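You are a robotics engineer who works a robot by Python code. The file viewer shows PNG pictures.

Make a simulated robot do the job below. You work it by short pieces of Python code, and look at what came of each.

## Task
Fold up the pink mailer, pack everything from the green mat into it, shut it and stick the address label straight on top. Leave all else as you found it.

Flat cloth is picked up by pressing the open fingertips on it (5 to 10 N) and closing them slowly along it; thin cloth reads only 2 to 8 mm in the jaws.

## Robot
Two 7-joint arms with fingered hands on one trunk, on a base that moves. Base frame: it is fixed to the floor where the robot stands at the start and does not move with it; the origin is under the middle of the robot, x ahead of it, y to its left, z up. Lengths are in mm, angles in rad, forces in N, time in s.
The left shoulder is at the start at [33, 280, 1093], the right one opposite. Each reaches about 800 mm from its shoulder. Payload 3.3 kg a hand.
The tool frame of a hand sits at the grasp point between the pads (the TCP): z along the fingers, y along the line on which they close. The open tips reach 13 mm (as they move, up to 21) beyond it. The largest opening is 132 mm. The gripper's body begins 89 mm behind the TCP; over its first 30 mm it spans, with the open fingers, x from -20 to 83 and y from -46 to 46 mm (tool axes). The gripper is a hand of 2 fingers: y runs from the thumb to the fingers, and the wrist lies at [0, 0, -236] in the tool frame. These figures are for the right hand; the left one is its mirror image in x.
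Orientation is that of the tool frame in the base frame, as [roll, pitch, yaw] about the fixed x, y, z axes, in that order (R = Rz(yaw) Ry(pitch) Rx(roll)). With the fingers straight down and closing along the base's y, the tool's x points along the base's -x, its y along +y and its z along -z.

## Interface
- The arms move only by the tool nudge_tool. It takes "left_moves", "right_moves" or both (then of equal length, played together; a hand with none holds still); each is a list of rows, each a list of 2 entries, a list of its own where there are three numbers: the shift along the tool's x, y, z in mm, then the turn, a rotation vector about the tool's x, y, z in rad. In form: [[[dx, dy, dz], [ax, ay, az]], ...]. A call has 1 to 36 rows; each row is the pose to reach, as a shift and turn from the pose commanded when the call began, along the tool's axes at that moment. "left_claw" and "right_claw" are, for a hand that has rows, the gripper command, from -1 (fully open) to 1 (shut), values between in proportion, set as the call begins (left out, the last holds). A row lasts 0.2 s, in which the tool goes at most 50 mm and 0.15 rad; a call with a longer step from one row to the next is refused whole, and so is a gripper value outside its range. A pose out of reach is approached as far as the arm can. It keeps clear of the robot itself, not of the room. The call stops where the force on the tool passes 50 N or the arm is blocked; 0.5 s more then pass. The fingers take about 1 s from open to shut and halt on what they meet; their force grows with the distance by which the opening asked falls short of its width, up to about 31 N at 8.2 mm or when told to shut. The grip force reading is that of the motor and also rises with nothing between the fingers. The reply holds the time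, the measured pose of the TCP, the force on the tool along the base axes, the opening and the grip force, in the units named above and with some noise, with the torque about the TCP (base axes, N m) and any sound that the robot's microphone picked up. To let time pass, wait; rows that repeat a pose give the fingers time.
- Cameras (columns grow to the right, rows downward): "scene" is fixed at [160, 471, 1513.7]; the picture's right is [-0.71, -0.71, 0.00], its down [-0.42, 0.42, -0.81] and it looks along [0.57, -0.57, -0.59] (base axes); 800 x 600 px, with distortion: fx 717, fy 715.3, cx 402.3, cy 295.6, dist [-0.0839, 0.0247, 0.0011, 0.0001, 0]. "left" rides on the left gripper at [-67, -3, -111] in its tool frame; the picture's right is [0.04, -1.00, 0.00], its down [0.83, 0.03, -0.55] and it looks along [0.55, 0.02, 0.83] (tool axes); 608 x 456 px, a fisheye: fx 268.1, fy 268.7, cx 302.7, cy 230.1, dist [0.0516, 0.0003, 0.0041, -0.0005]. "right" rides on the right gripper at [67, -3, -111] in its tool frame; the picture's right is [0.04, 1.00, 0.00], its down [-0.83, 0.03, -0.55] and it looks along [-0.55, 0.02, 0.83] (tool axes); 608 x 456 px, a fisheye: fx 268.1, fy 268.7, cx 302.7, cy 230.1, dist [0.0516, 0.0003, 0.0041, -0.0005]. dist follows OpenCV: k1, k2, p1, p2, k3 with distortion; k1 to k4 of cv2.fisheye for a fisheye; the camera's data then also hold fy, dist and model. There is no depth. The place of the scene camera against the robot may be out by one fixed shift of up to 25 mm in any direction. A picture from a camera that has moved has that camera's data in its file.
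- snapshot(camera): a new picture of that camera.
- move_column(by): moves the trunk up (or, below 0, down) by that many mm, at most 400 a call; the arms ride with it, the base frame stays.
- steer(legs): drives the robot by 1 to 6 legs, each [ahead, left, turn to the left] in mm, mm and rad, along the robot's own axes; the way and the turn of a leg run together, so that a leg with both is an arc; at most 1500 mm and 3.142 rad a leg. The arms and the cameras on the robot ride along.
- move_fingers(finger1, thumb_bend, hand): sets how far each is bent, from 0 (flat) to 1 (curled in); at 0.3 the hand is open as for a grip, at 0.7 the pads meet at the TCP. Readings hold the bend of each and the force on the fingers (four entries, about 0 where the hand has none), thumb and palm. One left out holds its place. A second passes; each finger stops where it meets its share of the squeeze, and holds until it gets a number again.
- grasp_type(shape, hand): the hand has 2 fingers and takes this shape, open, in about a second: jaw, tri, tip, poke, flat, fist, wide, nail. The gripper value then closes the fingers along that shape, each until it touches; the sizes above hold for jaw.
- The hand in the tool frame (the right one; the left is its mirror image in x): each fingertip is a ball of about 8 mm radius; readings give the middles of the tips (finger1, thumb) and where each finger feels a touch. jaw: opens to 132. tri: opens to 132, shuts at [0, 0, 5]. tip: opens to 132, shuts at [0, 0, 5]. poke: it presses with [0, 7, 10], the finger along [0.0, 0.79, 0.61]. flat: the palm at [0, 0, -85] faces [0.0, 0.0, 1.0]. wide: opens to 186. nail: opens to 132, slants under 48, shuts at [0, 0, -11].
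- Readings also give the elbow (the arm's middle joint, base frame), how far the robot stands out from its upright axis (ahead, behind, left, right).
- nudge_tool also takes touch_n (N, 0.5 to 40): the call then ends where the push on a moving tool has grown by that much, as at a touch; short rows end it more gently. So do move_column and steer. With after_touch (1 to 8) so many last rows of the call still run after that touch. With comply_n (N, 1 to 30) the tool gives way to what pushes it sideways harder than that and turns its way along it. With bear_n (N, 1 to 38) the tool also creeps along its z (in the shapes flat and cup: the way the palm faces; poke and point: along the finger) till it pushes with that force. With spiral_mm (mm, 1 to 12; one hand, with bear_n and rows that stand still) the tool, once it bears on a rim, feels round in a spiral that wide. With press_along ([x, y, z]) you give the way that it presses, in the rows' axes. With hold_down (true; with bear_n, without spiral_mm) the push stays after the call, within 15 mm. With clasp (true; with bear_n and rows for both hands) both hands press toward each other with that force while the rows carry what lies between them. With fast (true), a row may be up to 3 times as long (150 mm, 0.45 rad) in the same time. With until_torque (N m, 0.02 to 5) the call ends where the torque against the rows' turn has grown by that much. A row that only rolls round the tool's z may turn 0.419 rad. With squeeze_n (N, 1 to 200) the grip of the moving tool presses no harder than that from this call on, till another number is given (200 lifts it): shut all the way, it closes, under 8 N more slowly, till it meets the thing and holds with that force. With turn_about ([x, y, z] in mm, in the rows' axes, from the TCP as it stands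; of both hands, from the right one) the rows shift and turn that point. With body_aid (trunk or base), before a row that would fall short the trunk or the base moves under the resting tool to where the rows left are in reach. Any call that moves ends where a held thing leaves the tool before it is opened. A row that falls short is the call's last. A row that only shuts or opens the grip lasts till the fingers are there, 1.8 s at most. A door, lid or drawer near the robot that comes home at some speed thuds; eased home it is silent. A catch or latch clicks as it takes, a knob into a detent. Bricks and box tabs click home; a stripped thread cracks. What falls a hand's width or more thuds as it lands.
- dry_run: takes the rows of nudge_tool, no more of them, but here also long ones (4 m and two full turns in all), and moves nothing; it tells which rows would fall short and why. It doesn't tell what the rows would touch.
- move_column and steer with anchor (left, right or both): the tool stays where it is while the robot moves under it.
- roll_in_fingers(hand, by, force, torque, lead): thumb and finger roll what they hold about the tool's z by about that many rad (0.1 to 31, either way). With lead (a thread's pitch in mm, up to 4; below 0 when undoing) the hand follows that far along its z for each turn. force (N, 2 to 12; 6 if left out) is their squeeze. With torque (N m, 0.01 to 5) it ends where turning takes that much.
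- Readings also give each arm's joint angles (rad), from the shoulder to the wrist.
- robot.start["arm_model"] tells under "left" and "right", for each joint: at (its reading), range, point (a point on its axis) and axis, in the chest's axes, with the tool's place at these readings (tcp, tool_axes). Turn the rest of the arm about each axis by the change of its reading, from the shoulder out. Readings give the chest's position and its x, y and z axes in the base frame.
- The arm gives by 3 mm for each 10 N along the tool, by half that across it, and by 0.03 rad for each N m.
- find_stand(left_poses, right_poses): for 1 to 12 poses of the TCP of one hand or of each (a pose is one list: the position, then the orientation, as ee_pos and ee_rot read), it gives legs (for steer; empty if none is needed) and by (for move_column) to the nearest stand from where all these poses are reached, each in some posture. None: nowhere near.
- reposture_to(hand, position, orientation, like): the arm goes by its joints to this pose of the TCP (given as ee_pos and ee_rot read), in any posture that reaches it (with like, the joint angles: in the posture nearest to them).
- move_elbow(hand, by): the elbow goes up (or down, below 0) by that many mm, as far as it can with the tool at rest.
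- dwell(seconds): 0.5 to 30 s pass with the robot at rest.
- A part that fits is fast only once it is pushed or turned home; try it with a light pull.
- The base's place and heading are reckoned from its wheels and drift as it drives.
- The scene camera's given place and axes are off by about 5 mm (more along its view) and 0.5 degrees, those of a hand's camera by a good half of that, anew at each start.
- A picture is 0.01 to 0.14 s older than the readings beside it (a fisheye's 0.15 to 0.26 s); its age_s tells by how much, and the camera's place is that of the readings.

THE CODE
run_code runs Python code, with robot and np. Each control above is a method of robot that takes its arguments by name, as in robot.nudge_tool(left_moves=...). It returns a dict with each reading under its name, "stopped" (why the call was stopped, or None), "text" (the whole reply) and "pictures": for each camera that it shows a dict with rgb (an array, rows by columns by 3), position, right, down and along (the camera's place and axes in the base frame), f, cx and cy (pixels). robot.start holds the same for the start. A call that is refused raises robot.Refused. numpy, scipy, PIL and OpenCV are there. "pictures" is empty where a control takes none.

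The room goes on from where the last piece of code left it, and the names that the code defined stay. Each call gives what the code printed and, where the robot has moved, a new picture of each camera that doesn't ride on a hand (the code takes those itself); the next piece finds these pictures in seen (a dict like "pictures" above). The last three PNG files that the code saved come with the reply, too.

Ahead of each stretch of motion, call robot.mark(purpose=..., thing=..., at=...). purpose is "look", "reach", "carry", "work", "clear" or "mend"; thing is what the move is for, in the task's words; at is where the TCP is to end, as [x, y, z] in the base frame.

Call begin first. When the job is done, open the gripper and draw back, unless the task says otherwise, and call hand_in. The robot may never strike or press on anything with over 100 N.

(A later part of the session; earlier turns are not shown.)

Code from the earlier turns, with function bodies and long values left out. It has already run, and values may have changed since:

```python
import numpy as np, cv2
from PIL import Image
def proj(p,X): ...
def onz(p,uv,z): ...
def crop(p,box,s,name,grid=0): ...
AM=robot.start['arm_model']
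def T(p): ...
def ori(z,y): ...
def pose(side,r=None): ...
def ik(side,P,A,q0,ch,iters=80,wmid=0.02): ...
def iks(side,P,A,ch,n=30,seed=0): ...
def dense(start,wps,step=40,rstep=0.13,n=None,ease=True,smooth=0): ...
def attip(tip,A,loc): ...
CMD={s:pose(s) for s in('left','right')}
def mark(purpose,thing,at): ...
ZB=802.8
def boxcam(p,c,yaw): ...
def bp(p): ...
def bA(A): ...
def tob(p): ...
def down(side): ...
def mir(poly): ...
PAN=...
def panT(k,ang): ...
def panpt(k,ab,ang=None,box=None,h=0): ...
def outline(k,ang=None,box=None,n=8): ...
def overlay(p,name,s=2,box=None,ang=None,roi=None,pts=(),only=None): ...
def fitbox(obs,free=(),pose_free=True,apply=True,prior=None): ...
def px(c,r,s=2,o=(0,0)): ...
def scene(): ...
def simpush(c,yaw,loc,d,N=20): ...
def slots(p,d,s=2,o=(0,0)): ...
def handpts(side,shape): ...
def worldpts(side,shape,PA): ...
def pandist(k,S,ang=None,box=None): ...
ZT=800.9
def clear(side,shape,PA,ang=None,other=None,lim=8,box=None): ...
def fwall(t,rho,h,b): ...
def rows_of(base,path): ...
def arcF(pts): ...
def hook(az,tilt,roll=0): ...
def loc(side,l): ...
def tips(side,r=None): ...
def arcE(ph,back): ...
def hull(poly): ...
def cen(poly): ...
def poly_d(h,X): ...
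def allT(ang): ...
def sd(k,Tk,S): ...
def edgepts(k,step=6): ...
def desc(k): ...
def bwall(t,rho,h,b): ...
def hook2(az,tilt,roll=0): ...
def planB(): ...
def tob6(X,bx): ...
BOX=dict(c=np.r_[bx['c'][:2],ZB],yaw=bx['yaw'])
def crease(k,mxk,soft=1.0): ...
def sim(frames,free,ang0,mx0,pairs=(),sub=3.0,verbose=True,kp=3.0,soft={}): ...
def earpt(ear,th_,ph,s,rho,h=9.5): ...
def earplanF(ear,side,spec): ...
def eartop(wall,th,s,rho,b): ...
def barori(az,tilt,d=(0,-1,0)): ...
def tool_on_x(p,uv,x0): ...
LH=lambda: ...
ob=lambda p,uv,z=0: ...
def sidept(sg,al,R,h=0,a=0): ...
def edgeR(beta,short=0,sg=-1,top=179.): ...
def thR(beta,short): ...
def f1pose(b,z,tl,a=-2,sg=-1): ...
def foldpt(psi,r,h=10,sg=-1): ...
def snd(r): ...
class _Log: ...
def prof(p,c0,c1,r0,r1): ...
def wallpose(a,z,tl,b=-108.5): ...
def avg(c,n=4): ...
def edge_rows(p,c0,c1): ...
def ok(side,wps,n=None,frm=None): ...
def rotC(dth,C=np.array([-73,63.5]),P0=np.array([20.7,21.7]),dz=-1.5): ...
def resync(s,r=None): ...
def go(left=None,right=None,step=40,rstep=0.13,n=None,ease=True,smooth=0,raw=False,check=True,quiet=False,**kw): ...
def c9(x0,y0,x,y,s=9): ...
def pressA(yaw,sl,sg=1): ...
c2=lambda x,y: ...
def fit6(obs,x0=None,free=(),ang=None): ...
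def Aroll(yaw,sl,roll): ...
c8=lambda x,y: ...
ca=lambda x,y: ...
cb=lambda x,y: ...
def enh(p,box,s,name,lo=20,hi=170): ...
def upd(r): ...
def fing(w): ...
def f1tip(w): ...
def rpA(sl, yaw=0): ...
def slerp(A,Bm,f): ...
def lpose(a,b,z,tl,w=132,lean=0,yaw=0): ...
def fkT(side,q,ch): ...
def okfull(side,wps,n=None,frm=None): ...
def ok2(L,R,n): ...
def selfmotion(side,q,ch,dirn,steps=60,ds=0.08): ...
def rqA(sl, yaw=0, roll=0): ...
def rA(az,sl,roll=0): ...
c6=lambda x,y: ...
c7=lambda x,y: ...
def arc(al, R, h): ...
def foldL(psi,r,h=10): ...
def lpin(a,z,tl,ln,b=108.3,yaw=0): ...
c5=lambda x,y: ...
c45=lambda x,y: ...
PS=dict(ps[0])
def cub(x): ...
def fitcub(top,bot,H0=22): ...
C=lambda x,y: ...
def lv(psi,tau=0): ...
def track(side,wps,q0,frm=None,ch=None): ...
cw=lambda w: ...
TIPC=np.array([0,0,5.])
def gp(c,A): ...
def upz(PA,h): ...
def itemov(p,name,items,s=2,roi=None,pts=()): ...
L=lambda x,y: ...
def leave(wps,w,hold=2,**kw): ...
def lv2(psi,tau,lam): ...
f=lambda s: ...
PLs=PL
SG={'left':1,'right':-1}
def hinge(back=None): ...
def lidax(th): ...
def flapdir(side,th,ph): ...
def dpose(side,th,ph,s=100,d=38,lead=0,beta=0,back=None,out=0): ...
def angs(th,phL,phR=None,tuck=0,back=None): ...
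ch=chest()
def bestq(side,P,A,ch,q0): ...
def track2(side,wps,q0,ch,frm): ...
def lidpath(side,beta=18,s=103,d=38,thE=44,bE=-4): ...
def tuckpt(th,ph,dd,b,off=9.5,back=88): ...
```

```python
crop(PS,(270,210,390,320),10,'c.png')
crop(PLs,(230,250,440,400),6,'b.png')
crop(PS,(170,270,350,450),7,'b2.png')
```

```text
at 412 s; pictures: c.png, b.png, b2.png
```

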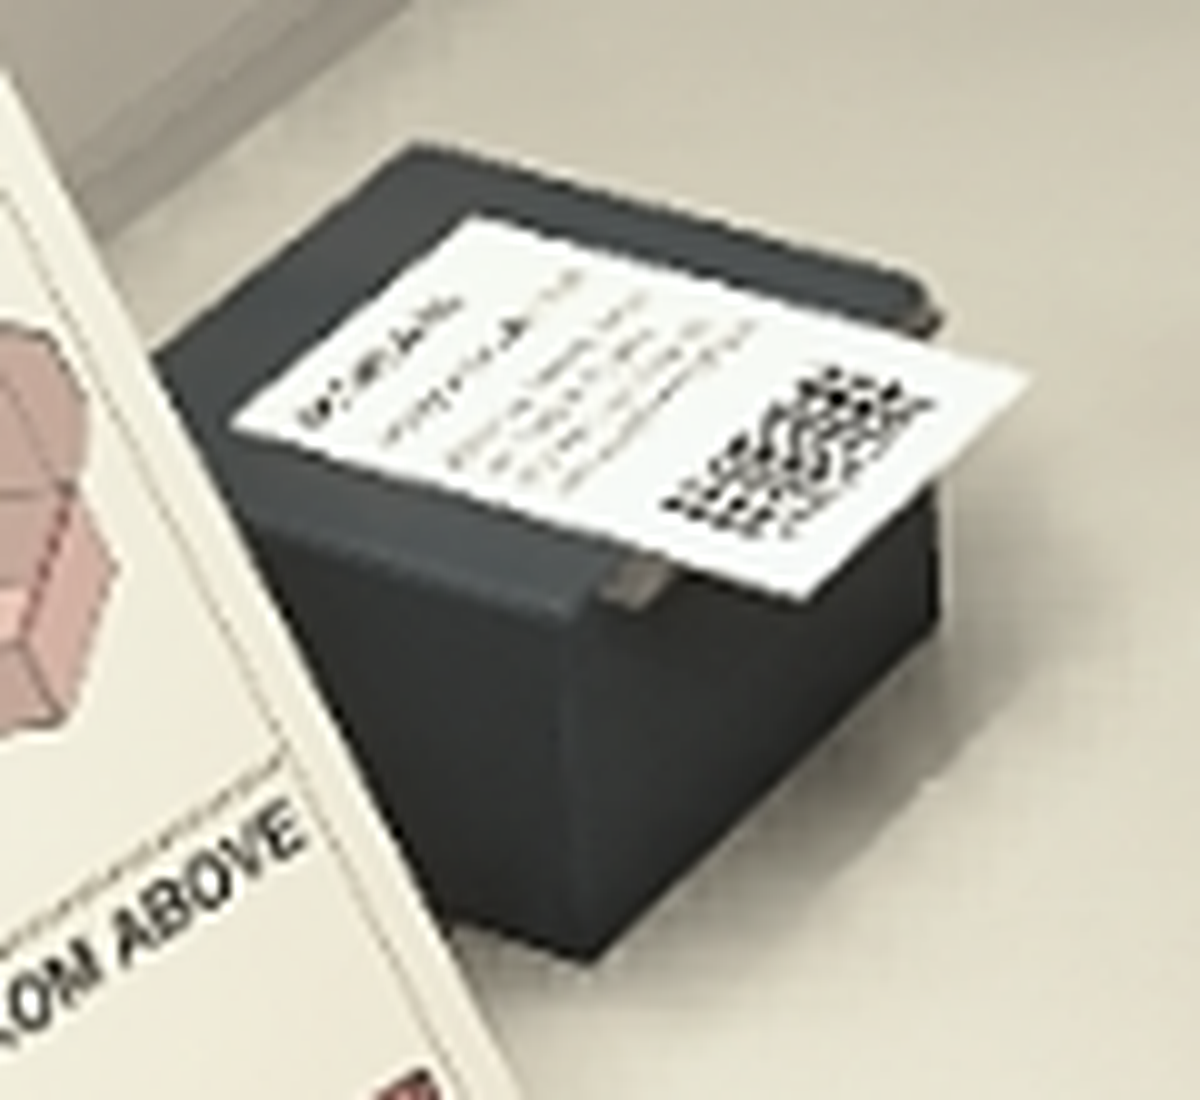

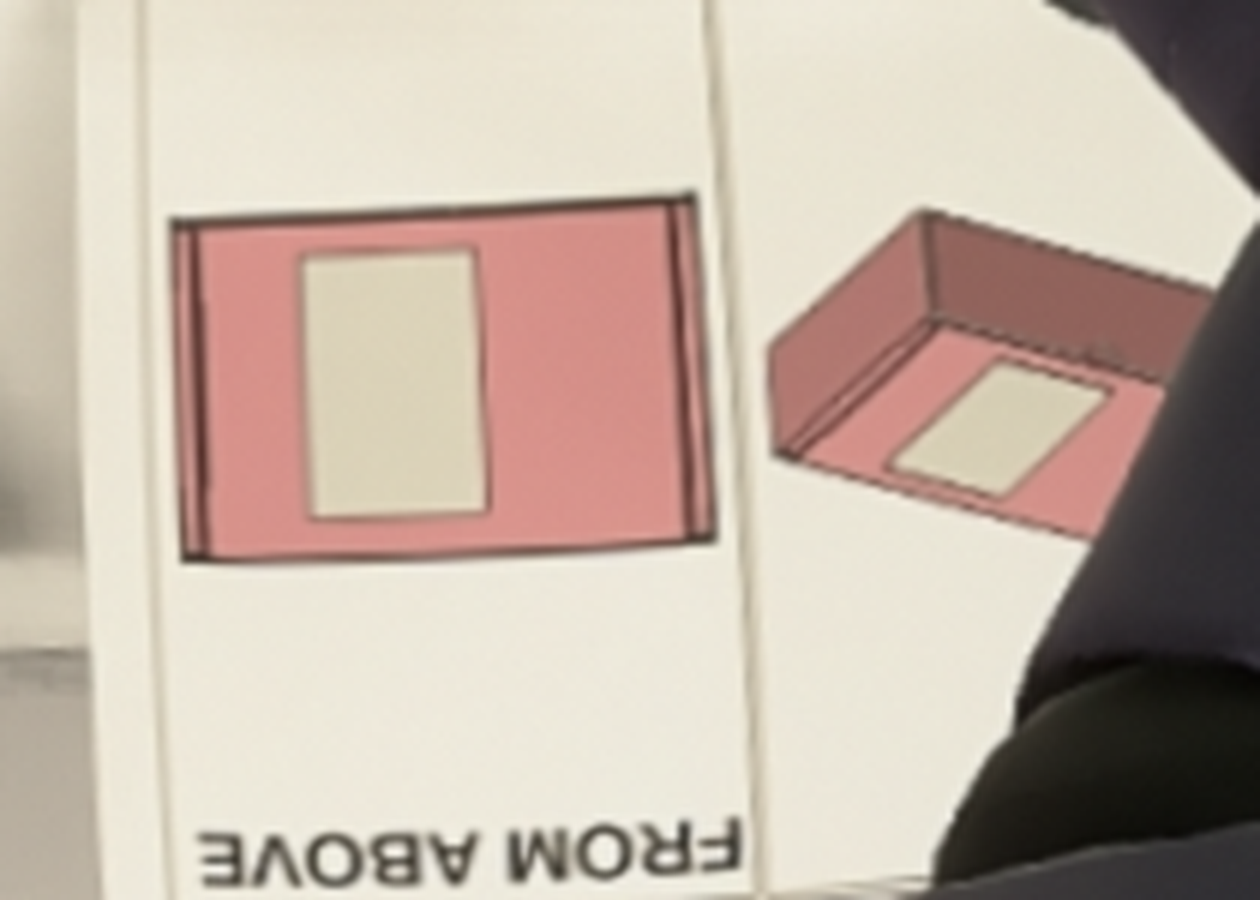

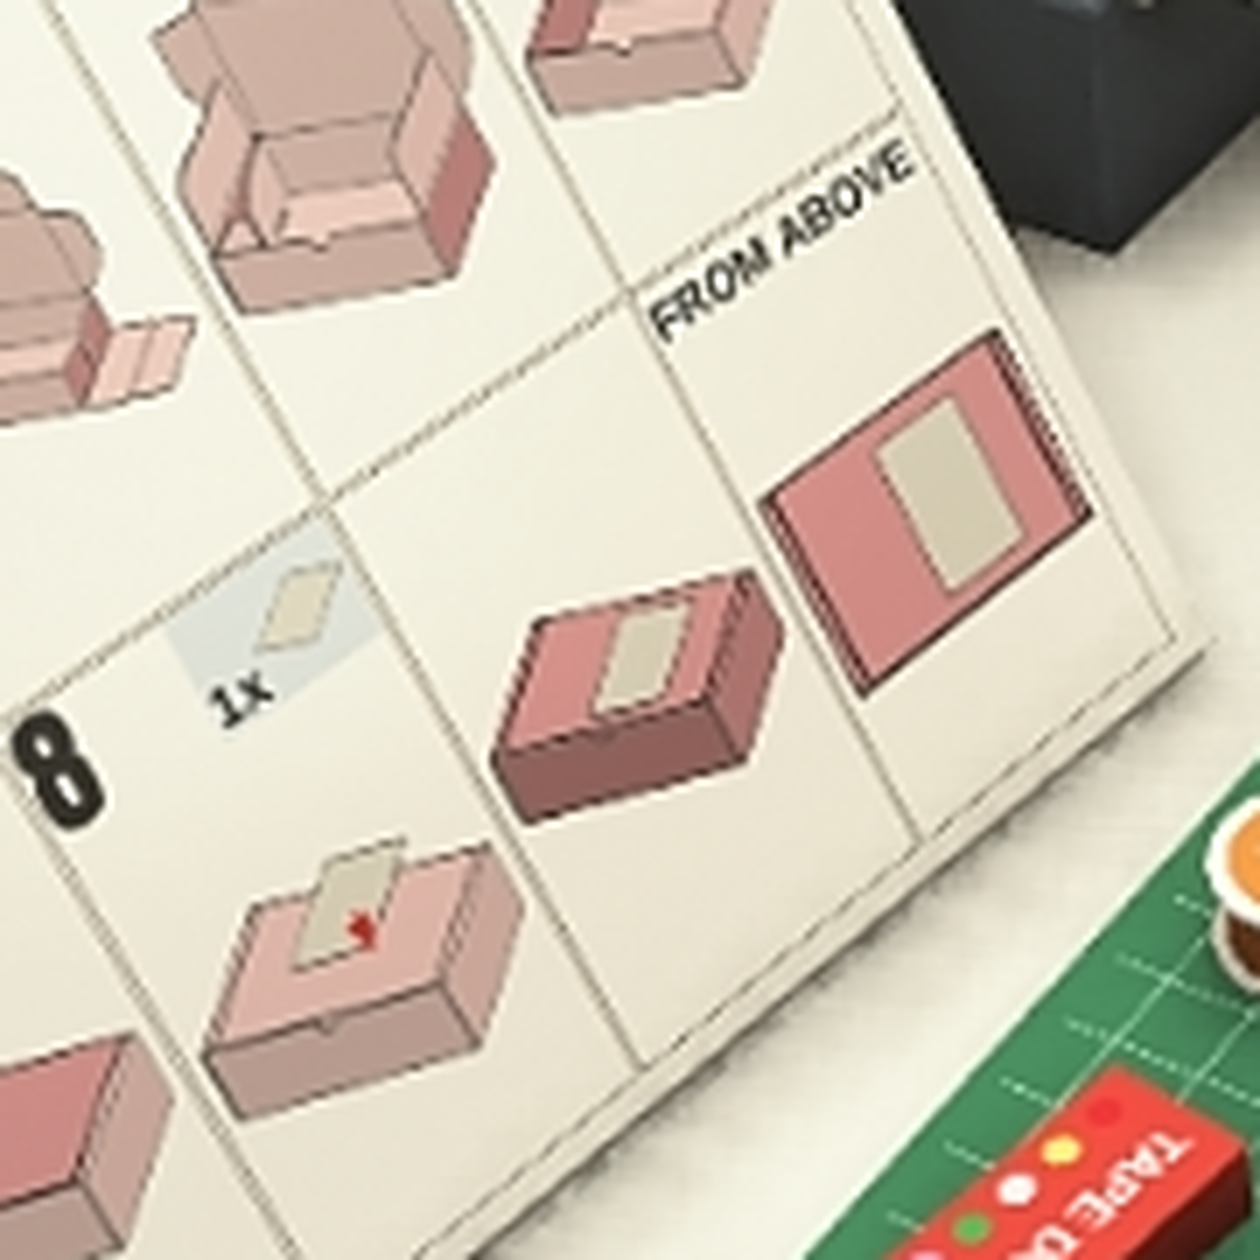

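```python
cj=lambda w:1-2*w/132
resync('right')
APP={}
for side in('left','right'):
    st=CMD[side]; hov=dpose(side,-5,0,s=103,beta=18,out=46)
    if side=='left': APP[side]=[upz(st,55),((572,-368,975),slerp(st[1],hov[1],0.45)),(hov[0]+[-45,-3,4],slerp(st[1],hov[1],0.9)),hov]
    else: APP[side]=[((570,-625,1005),slerp(st[1],hov[1],0.5)),(hov[0]+[-45,0,4],slerp(st[1],hov[1],0.9)),hov]
pL=[CMD['left']]*2+dense(CMD['left'],APP['left'],40,0.13,None,True,1)
pR=dense(CMD['right'],APP['right'],40,0.13,len(pL),True,1)
for a_,b_ in zip(pL,pR):
    c=clear('left',fing(62),a_,angs(-5,0),other=('right',fing(56),b_),lim=12); c.update(clear('right',fing(56),b_,angs(-5,0),lim=12))
    if c: print(np.round(a_[0]),c)
mark('reach','dust flaps of the mailer lid',dpose('left',-5,0,s=103,beta=18)[0])
r=go(left=pL,right=pR,raw=True,left_claw=cw(62),right_claw=cj(56),squeeze_n=200)
PL=avg('left',3); PR=avg('right',3); PSz=scene()
on=['back','lid','tuck','dustL','dustR','topR','topL','front']
overlay(PL,'l.png',2.5,only=on,ang=angs(-5,0)); overlay(PR,'r.png',2.5,only=on,ang=angs(-5,0))
```

```text
NOTE ['stops so far: 1, the hardest at 54 N']
t 416.9 stopped: None {}
left P [ 673.9 -314.7 1017.4] z [-0.08, -0.31, -0.95] y [-1.0, -0.01, 0.08] F [0.3 0.7 0. ] w 61.7 gf 0.1 ff [0.1, 0.1, 0.1, 0.0, 0.0, 0.1]
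    q [1.902, 0.15, -2.189, 0.988, -0.99, 0.826, -0.538] elbow [ 476.6 -147.  1336.8] tips [[0.0, 39.7, 4.9], [0.4, -38.8, 3.9]]
right P [ 676.2 -598.  1020.2] z [-0.09, 0.31, -0.95] y [-1.0, -0.0, 0.09] F [ 0.3  0.2 -0.1] w 55.0 gf 0.0 ff [0.0, 0.0, 0.0, 0.1, 0.0, 0.0]
    q [1.829, 0.093, -2.072, 0.75, -1.257, 0.812, -0.829] elbow [ 477.5 -731.1 1320.2] tips [[0.3, 35.7, 4.6], [-0.1, -36.0, 4.7]]
at 417 s; pictures: scene, l.png, r.png
```

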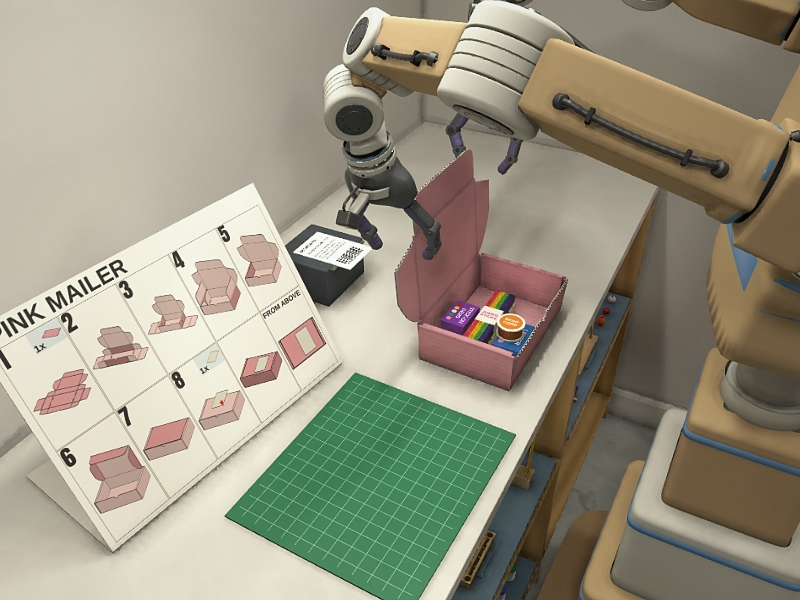

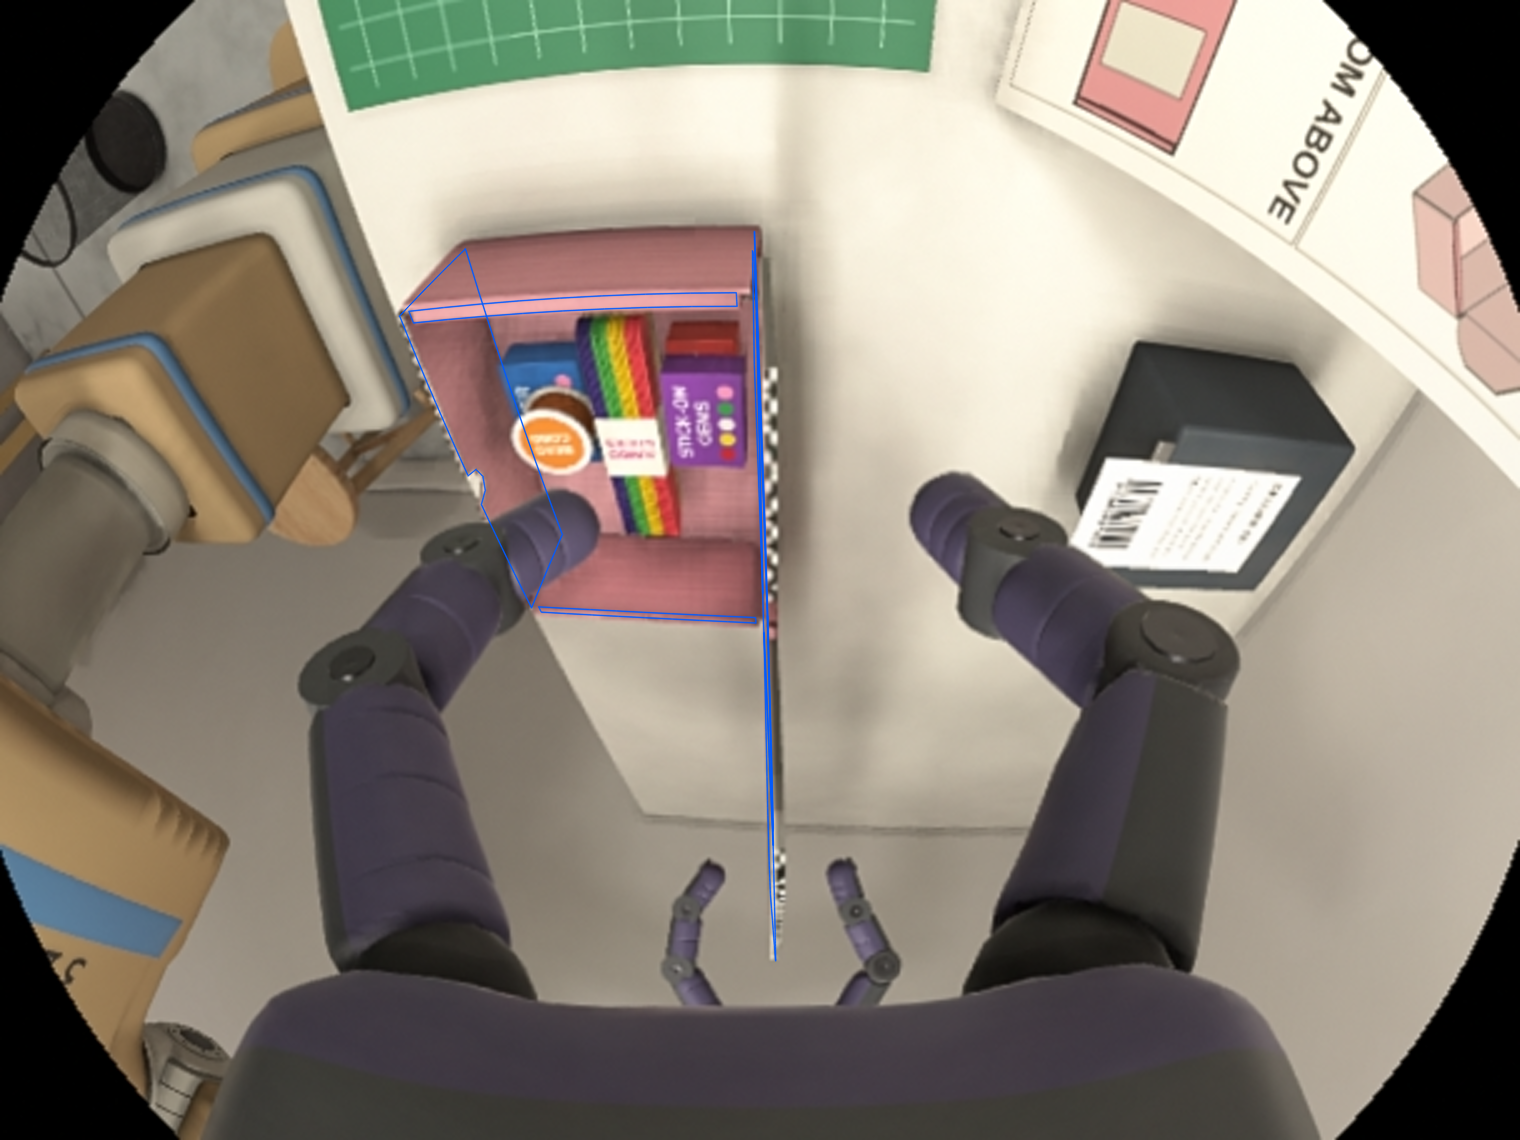

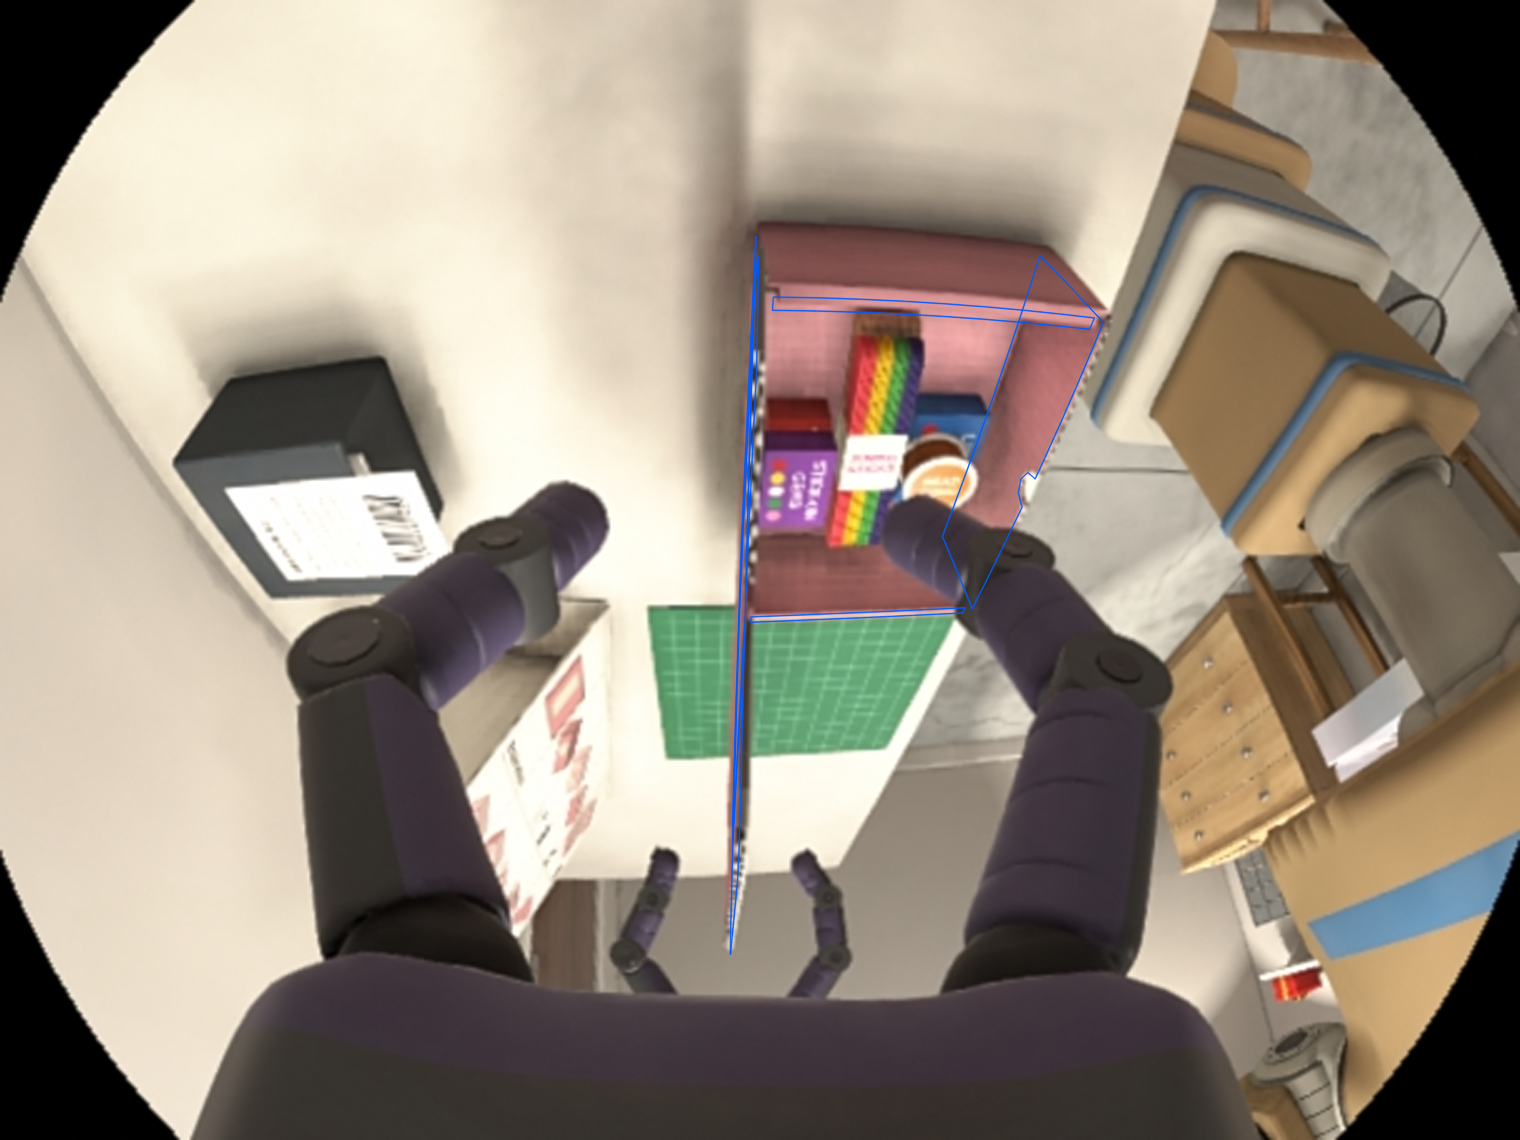

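```python
PLh,PRh=PL,PR
an=angs(-5,0)
for p,k,ab,px in((PL,'dustL',(256,157),(771,368)),(PL,'dustL',(274,102),(774,604)),(PL,'tuck',(342,-78),(775,960)),(PR,'dustR',(256,-157),(758,352)),(PR,'dustR',(274,-102),(750,585)),(PR,'tuck',(342,78),(729,950))):
    X=np.ravel(panpt(k,ab,an,BOX)); print(k,ab,np.round(X,1),np.round((proj(p,X)[0]+.5)*2.5),px,np.round(np.ravel(onz(p,L(*px),X[2]))-X,1))
print(PAN['outL'],PAN['topL'])
for p,pts in((PL,[(467,244),(759,227)]),(PR,[(759,223),(1045,244)])): print([np.round(np.ravel(onz(p,L(*q),ZT)),1) for q in pts])
for p,pts in((PL,[(413,310),(738,291),(540,612),(757,625)]),(PR,[(775,286),(1100,307),(752,615),(960,607)])): print([np.round(np.ravel(onz(p,L(*q),ZB+66.5)),1) for q in pts])
crop(PL,(280,90,340,400),4,'cl.png'); crop(PR,(270,90,330,400),4,'cr.png')
```

```text
dustL (256, 157) [ 671.3 -298.5  983.9] [754. 364.] (771, 368) [ 3.5 -0.9  0. ]
dustL (274, 102) [ 672.9 -353.5 1001.8] [762. 593.] (774, 604) [ 2.9 -4.4  0. ]
tuck (342, -78) [ 678.8 -533.5 1069.5] [775. 960.] (775, 960) [-0.   1.5  0. ]
dustR (256, -157) [ 671.3 -612.5  983.9] [756. 367.] (758, 352) [-0.2 -3.9  0. ]
dustR (274, -102) [ 672.9 -557.5 1001.8] [745. 590.] (750, 585) [-1.1 -1.8  0. ]
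tuck (342, 78) [ 678.8 -377.5 1069.5] [730. 954.] (729, 950) [  0.6 -15.8   0. ]
('base', ((0, 111.5), (1, 0)), [(-75, 111.5), (-75, 178), (75, 178), (75, 111.5)]) ('outL', ((0, 178), (1, 0)), [(-71, 178), (-71, 184), (71, 184), (71, 178)])
[array([ 511.2, -344.8,  800.9]), array([ 657.7, -345.1,  800.9])]
[array([ 653.9, -570.4,  800.9]), array([ 508.2, -570.7,  800.9])]
[array([ 515.3, -343. ,  869.3]), array([ 654.8, -342.6,  869.3]), array([ 512.2, -565.1,  869.3]), array([ 654.8, -567.3,  869.3])]
[array([ 653.4, -572.5,  869.3]), array([ 511.8, -573.3,  869.3]), array([ 653. , -353.7,  869.3]), array([ 516.4, -352.9,  869.3])]
at 417 s; pictures: cl.png, cr.png
```

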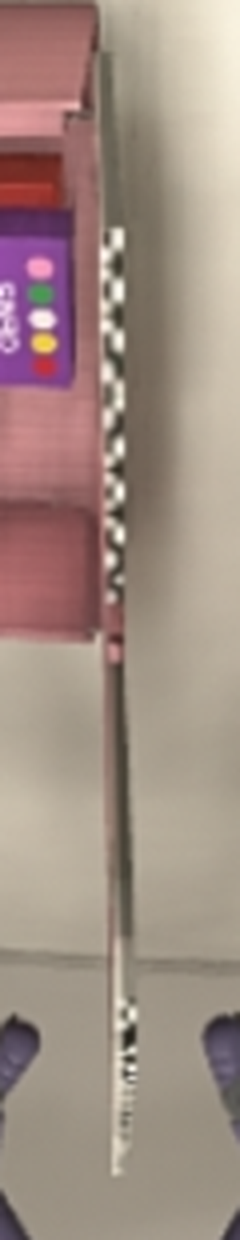

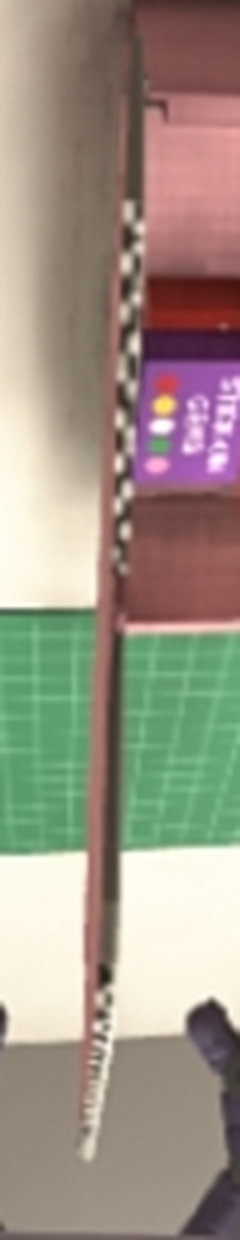

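```python
OFF={'left':np.array([2.2,-1.3,0]),'right':np.array([-1.3,-3.5,0])}
def dpo(side,*a,**k):
    P,A=dpose(side,*a,**k); return (P+OFF[side],A)
resync('left'); resync('right')
g={s:dpo(s,-5,0,s=103,beta=18) for s in SG}
r=go(left=[g['left']],right=[g['right']],n=3,left_claw=cw(26),right_claw=cj(26),squeeze_n=200)
PL=avg('left',2); PR=avg('right',2)
Image.fromarray(np.hstack([PL['rgb'][90:400,150:450],PR['rgb'][90:400,150:450]])).resize((1500,775),Image.LANCZOS).save('lr.png')
print({s:np.round(pose(s)[0]-g[s][0],1) for s in SG})
```

```text
NOTE ['stops so far: 1, the hardest at 54 N']
t 418.0 stopped: None {}
left P [ 673.1 -313.7  976.2] z [-0.08, -0.31, -0.95] y [-1.0, 0.0, 0.09] F [0.7 0.1 0. ] w 22.6 gf 0.1 ff [0.0, 0.0, 0.0, 0.0, 0.0, 0.0]
    q [1.812, 0.157, -2.187, 0.984, -0.937, 0.756, -0.545] elbow [ 483.6 -146.9 1313.1] tips [[-0.2, 13.1, 1.2], [0.6, -17.5, 3.1]]
right P [ 669.  -599.6  974.6] z [-0.09, 0.31, -0.95] y [-1.0, -0.0, 0.09] F [0.3 0.3 0.6] w 25.4 gf 0.0 ff [0.0, 0.0, 0.0, 0.0, 0.0, 0.0]
    q [1.731, 0.157, -1.99, 0.836, -1.204, 0.665, -0.799] elbow [ 481.1 -750.4 1294.1] tips [[-0.2, 19.4, 4.8], [-0.8, -21.3, 3.3]]
{'left': array([-0.4,  1.6,  2.3]), 'right': array([-1. ,  0.9,  0.7])}
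at 418 s; pictures: scene, lr.png
```

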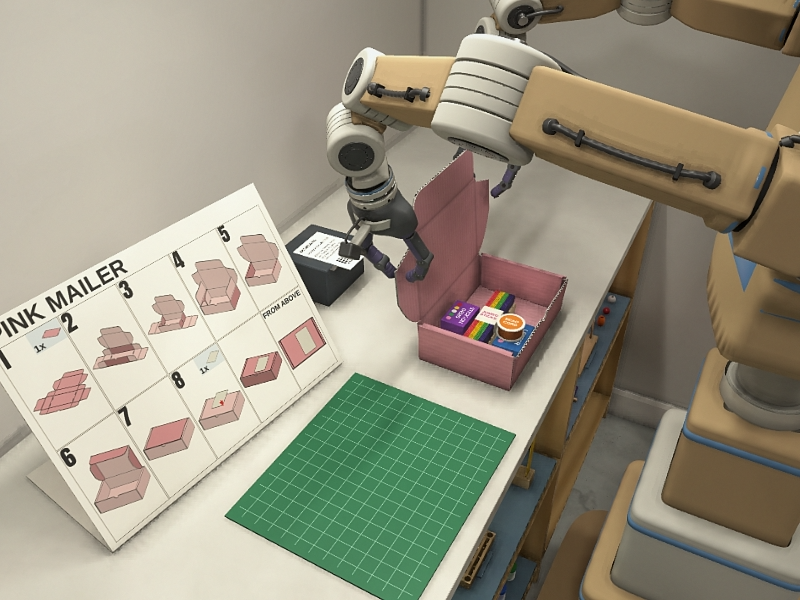

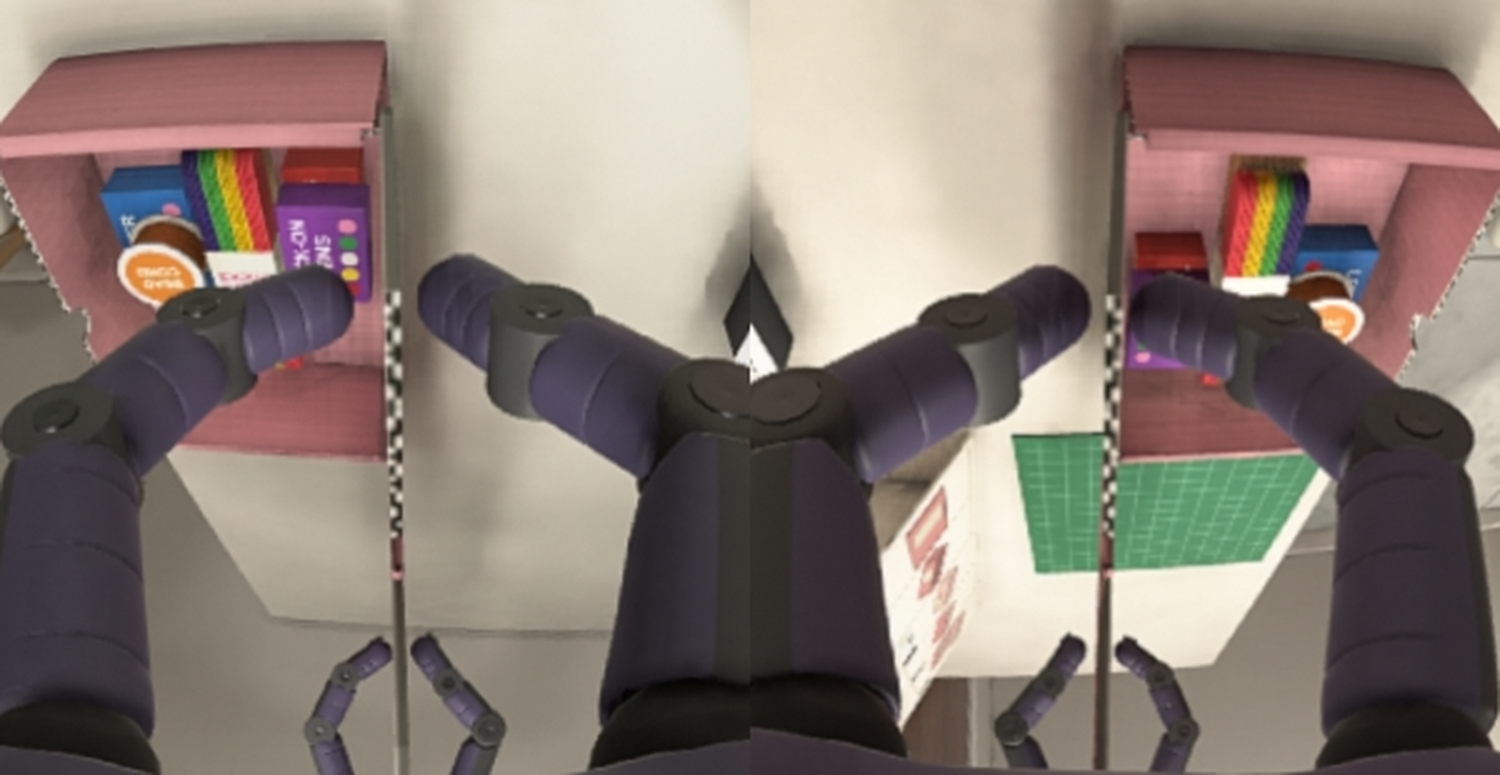

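```python
def two(name='lr.png',roi=(104,40,504,440),s=1.9):
    global PL,PR
    PL=avg('left',2); PR=avg('right',2); x0,y0,x1,y1=roi
    im=np.hstack([PL['rgb'][y0:y1,x0:x1],PR['rgb'][y0:y1,x0:x1]]); Image.fromarray(im).resize((int(im.shape[1]*s),int(im.shape[0]*s)),Image.LANCZOS).save(name)
r=go(left=[g['left']],right=[g['right']],n=1,left_claw=1,right_claw=1,squeeze_n=200)
two()
```

```text
NOTE ['stops so far: 1, the hardest at 54 N']
t 420.5 stopped: None {}
left P [ 673.  -315.   975.9] z [-0.08, -0.31, -0.95] y [-1.0, 0.0, 0.09] F [-0.5 -2.9 -0.2] w 0.1 gf 31.2 ff [28.3, 0.0, 0.0, 0.0, 28.2, 0.0]
    q [1.813, 0.154, -2.189, 0.981, -0.937, 0.763, -0.546] elbow [ 485.3 -149.  1313.3] tips [[0.2, 6.4, 4.0], [-0.4, -7.1, 3.2]]
right P [ 669.  -599.6  975. ] z [-0.09, 0.31, -0.95] y [-1.0, -0.0, 0.09] F [ 0.2  2.9 -0.2] w 0.0 gf 31.2 ff [28.5, 0.0, 0.0, 0.0, 28.4, 0.0]
    q [1.731, 0.157, -1.988, 0.836, -1.204, 0.665, -0.799] elbow [ 481.1 -750.4 1294.1] tips [[-1.1, 5.4, 5.5], [-0.5, -7.4, 3.9]]
at 421 s; pictures: scene, lr.png
```

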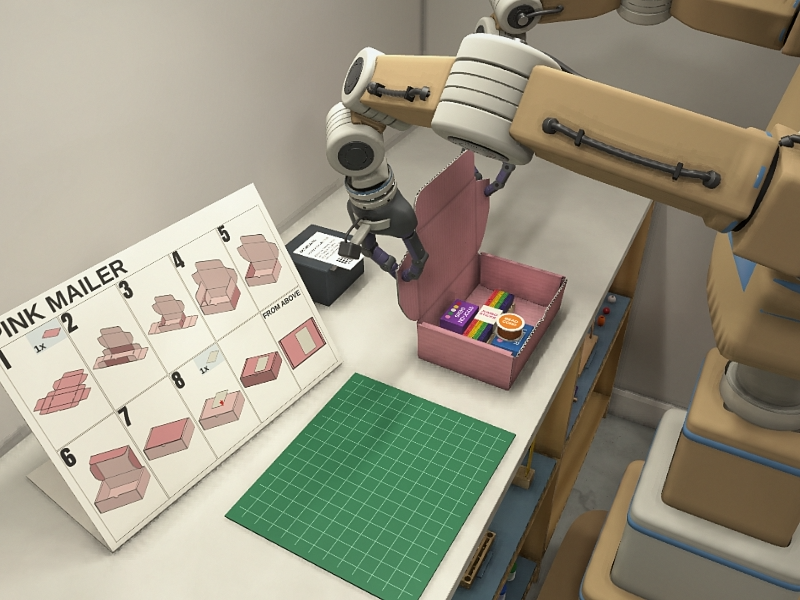

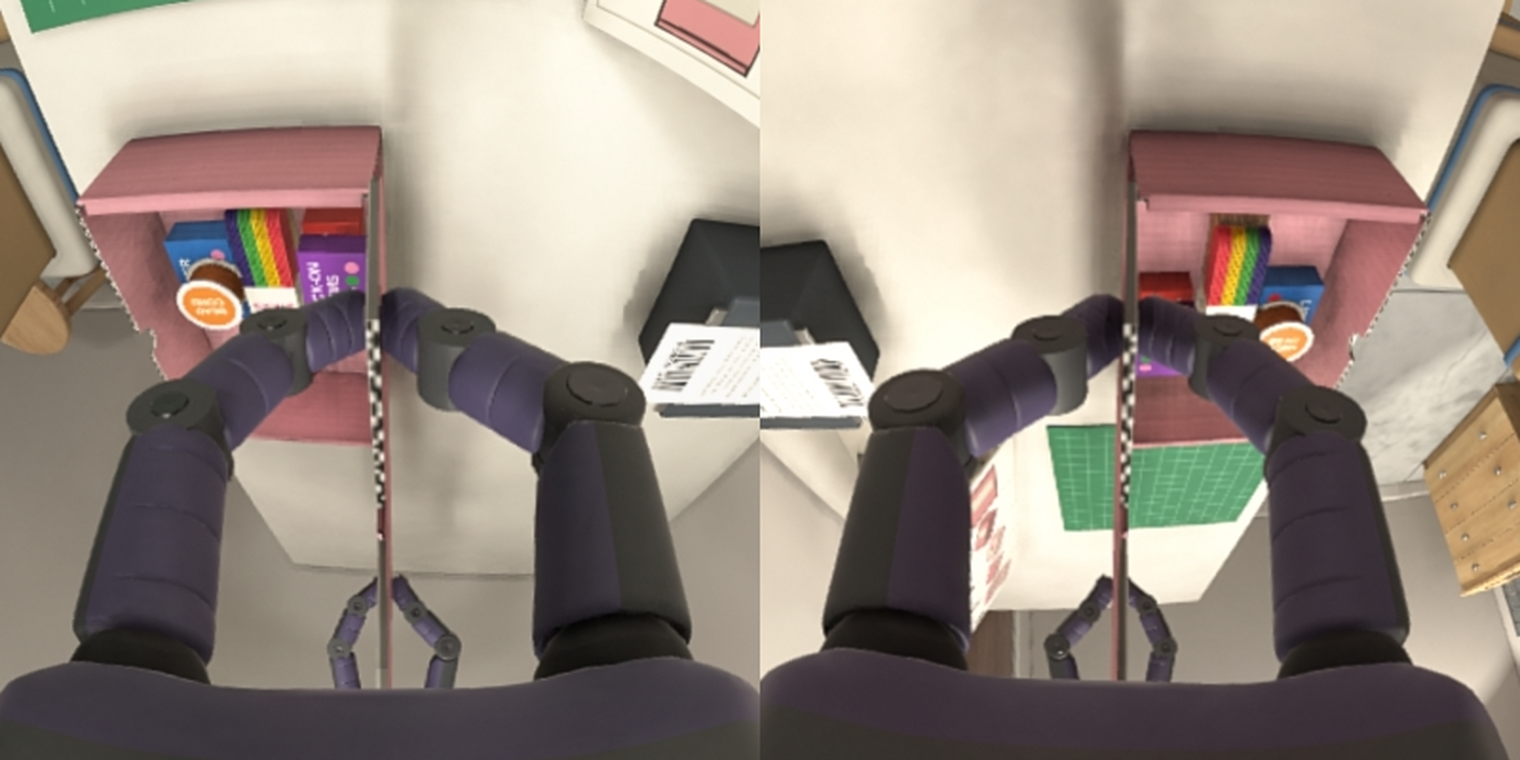

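```python
k=dict(s=103,d=38,beta=18)
W={s:[dpo(s,-5,6,lead=16,**k),dpo(s,-5,22,lead=24,**k),dpo(s,-4,45,lead=20,**k)] for s in SG}
mark('work','dust flaps of the mailer lid',dpo('left',44,100,s=103,back=88)[0])
r=go(left=W['left'],right=W['right'],n=10,smooth=1)
print([T(r[s+'_torque']).round(2).tolist() for s in SG],[np.round(T(r[s+'_torque'])[2]*1000) for s in SG])
two()
```

```text
NOTE ['stops so far: 1, the hardest at 54 N']
t 423.1 stopped: None {}
left P [ 642.3 -325.5  976.7] z [0.21, -0.14, -0.97] y [-0.42, -0.9, 0.04] F [-0.2 -2.1 -2.1] w 0.0 gf 30.8 ff [34.0, 0.0, 0.0, 0.0, 32.3, 0.0]
    q [1.761, 0.3, -1.808, 1.553, -1.194, 0.009, 0.841] elbow [ 479.2 -108.4 1310. ] tips [[0.2, 6.4, 4.0], [-0.3, -6.9, 4.0]]
right P [ 637.1 -585.9  977.5] z [0.22, 0.14, -0.97] y [-0.42, 0.91, 0.03] F [0.8 2.4 0.4] w 0.0 gf 31.0 ff [33.8, 0.1, 0.1, 0.0, 32.6, 0.1]
    q [1.702, 0.351, -1.712, 1.585, -1.265, -0.054, 0.794] elbow [ 470.6 -804.7 1295.2] tips [[-1.1, 5.4, 5.5], [-0.5, -7.4, 3.9]]
[[-0.04, -0.01, -0.24], [0.05, 0.0, 0.16]] [np.float64(-240.0), np.float64(160.0)]
at 423 s; pictures: scene, lr.png
```

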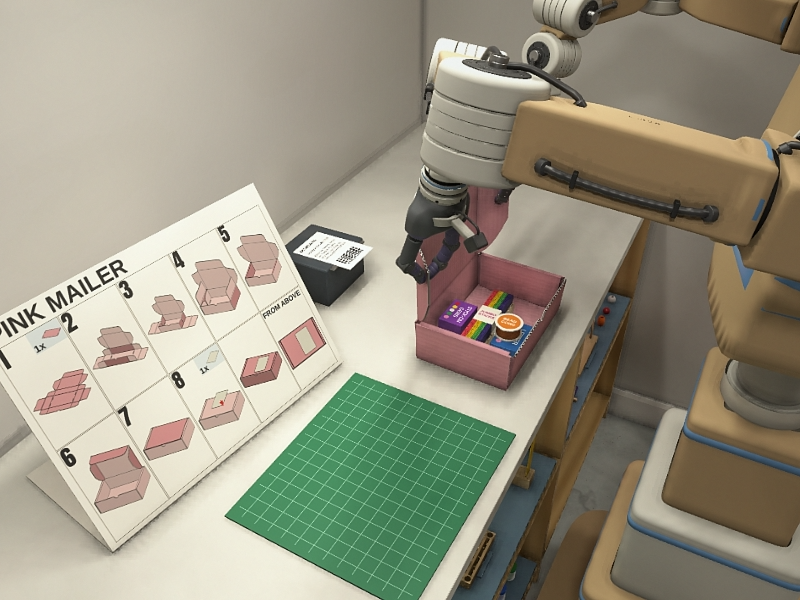

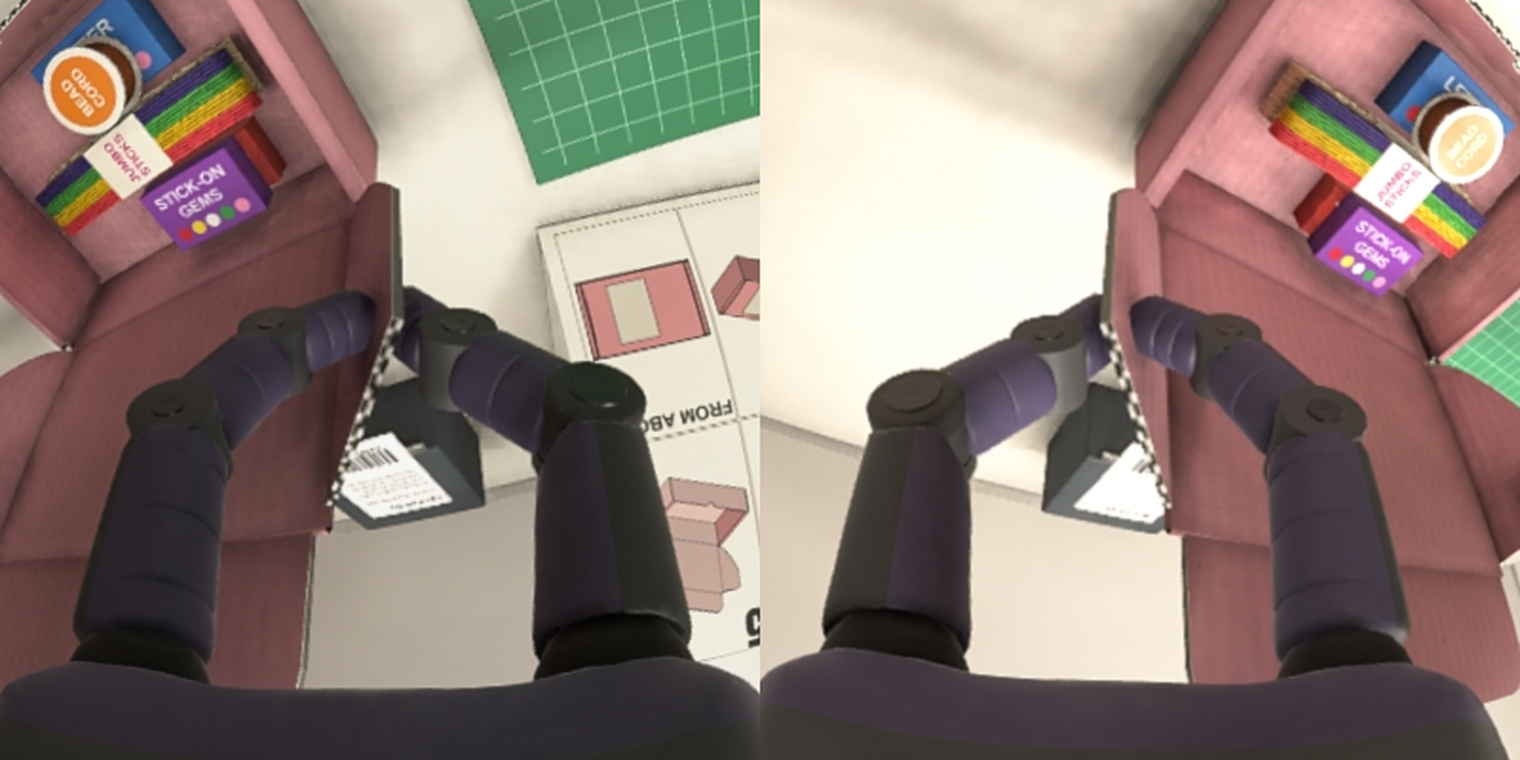

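```python
k=dict(s=103,d=38)
W={s:[dpo(s,-2,72,lead=15,beta=18,back=86,**k),dpo(s,3,95,lead=11,beta=16,back=87,**k),dpo(s,14,100,lead=9,beta=11,back=88,**k)] for s in SG}
r=go(left=W['left'],right=W['right'],n=10,smooth=1)
print([T(r[s+'_torque']).round(2).tolist() for s in SG])
two(roi=(54,0,554,456),s=1.55)
```

```text
NOTE ['stops so far: 1, the hardest at 54 N']
t 426.0 stopped: None {}
left P [ 598.5 -360.   964.9] z [0.41, 0.07, -0.91] y [0.32, -0.95, 0.08] F [-1.3  0.9  0. ] w 0.0 gf 30.9 ff [28.1, 0.0, 0.1, 0.1, 29.3, 0.0]
    q [1.857, -0.021, -1.977, 1.784, -1.276, -0.218, 2.143] elbow [ 479.  -200.1 1327.7] tips [[0.2, 6.4, 4.0], [-0.3, -6.9, 4.0]]
right P [ 590.8 -551.7  964.2] z [0.42, -0.06, -0.9] y [0.32, 0.94, 0.09] F [ 0.5 -0.1  7.3] w 0.0 gf 30.7 ff [31.7, 0.0, 0.0, 0.0, 31.9, 0.0]
    q [1.861, 0.019, -1.984, 1.861, -1.271, -0.257, 2.164] elbow [ 475.2 -708.6 1332.9] tips [[-0.4, 6.3, 3.8], [-0.1, -7.2, 3.0]]
[[-0.01, -0.07, -0.04], [0.02, -0.1, 0.07]]
at 426 s; pictures: scene, lr.png
```

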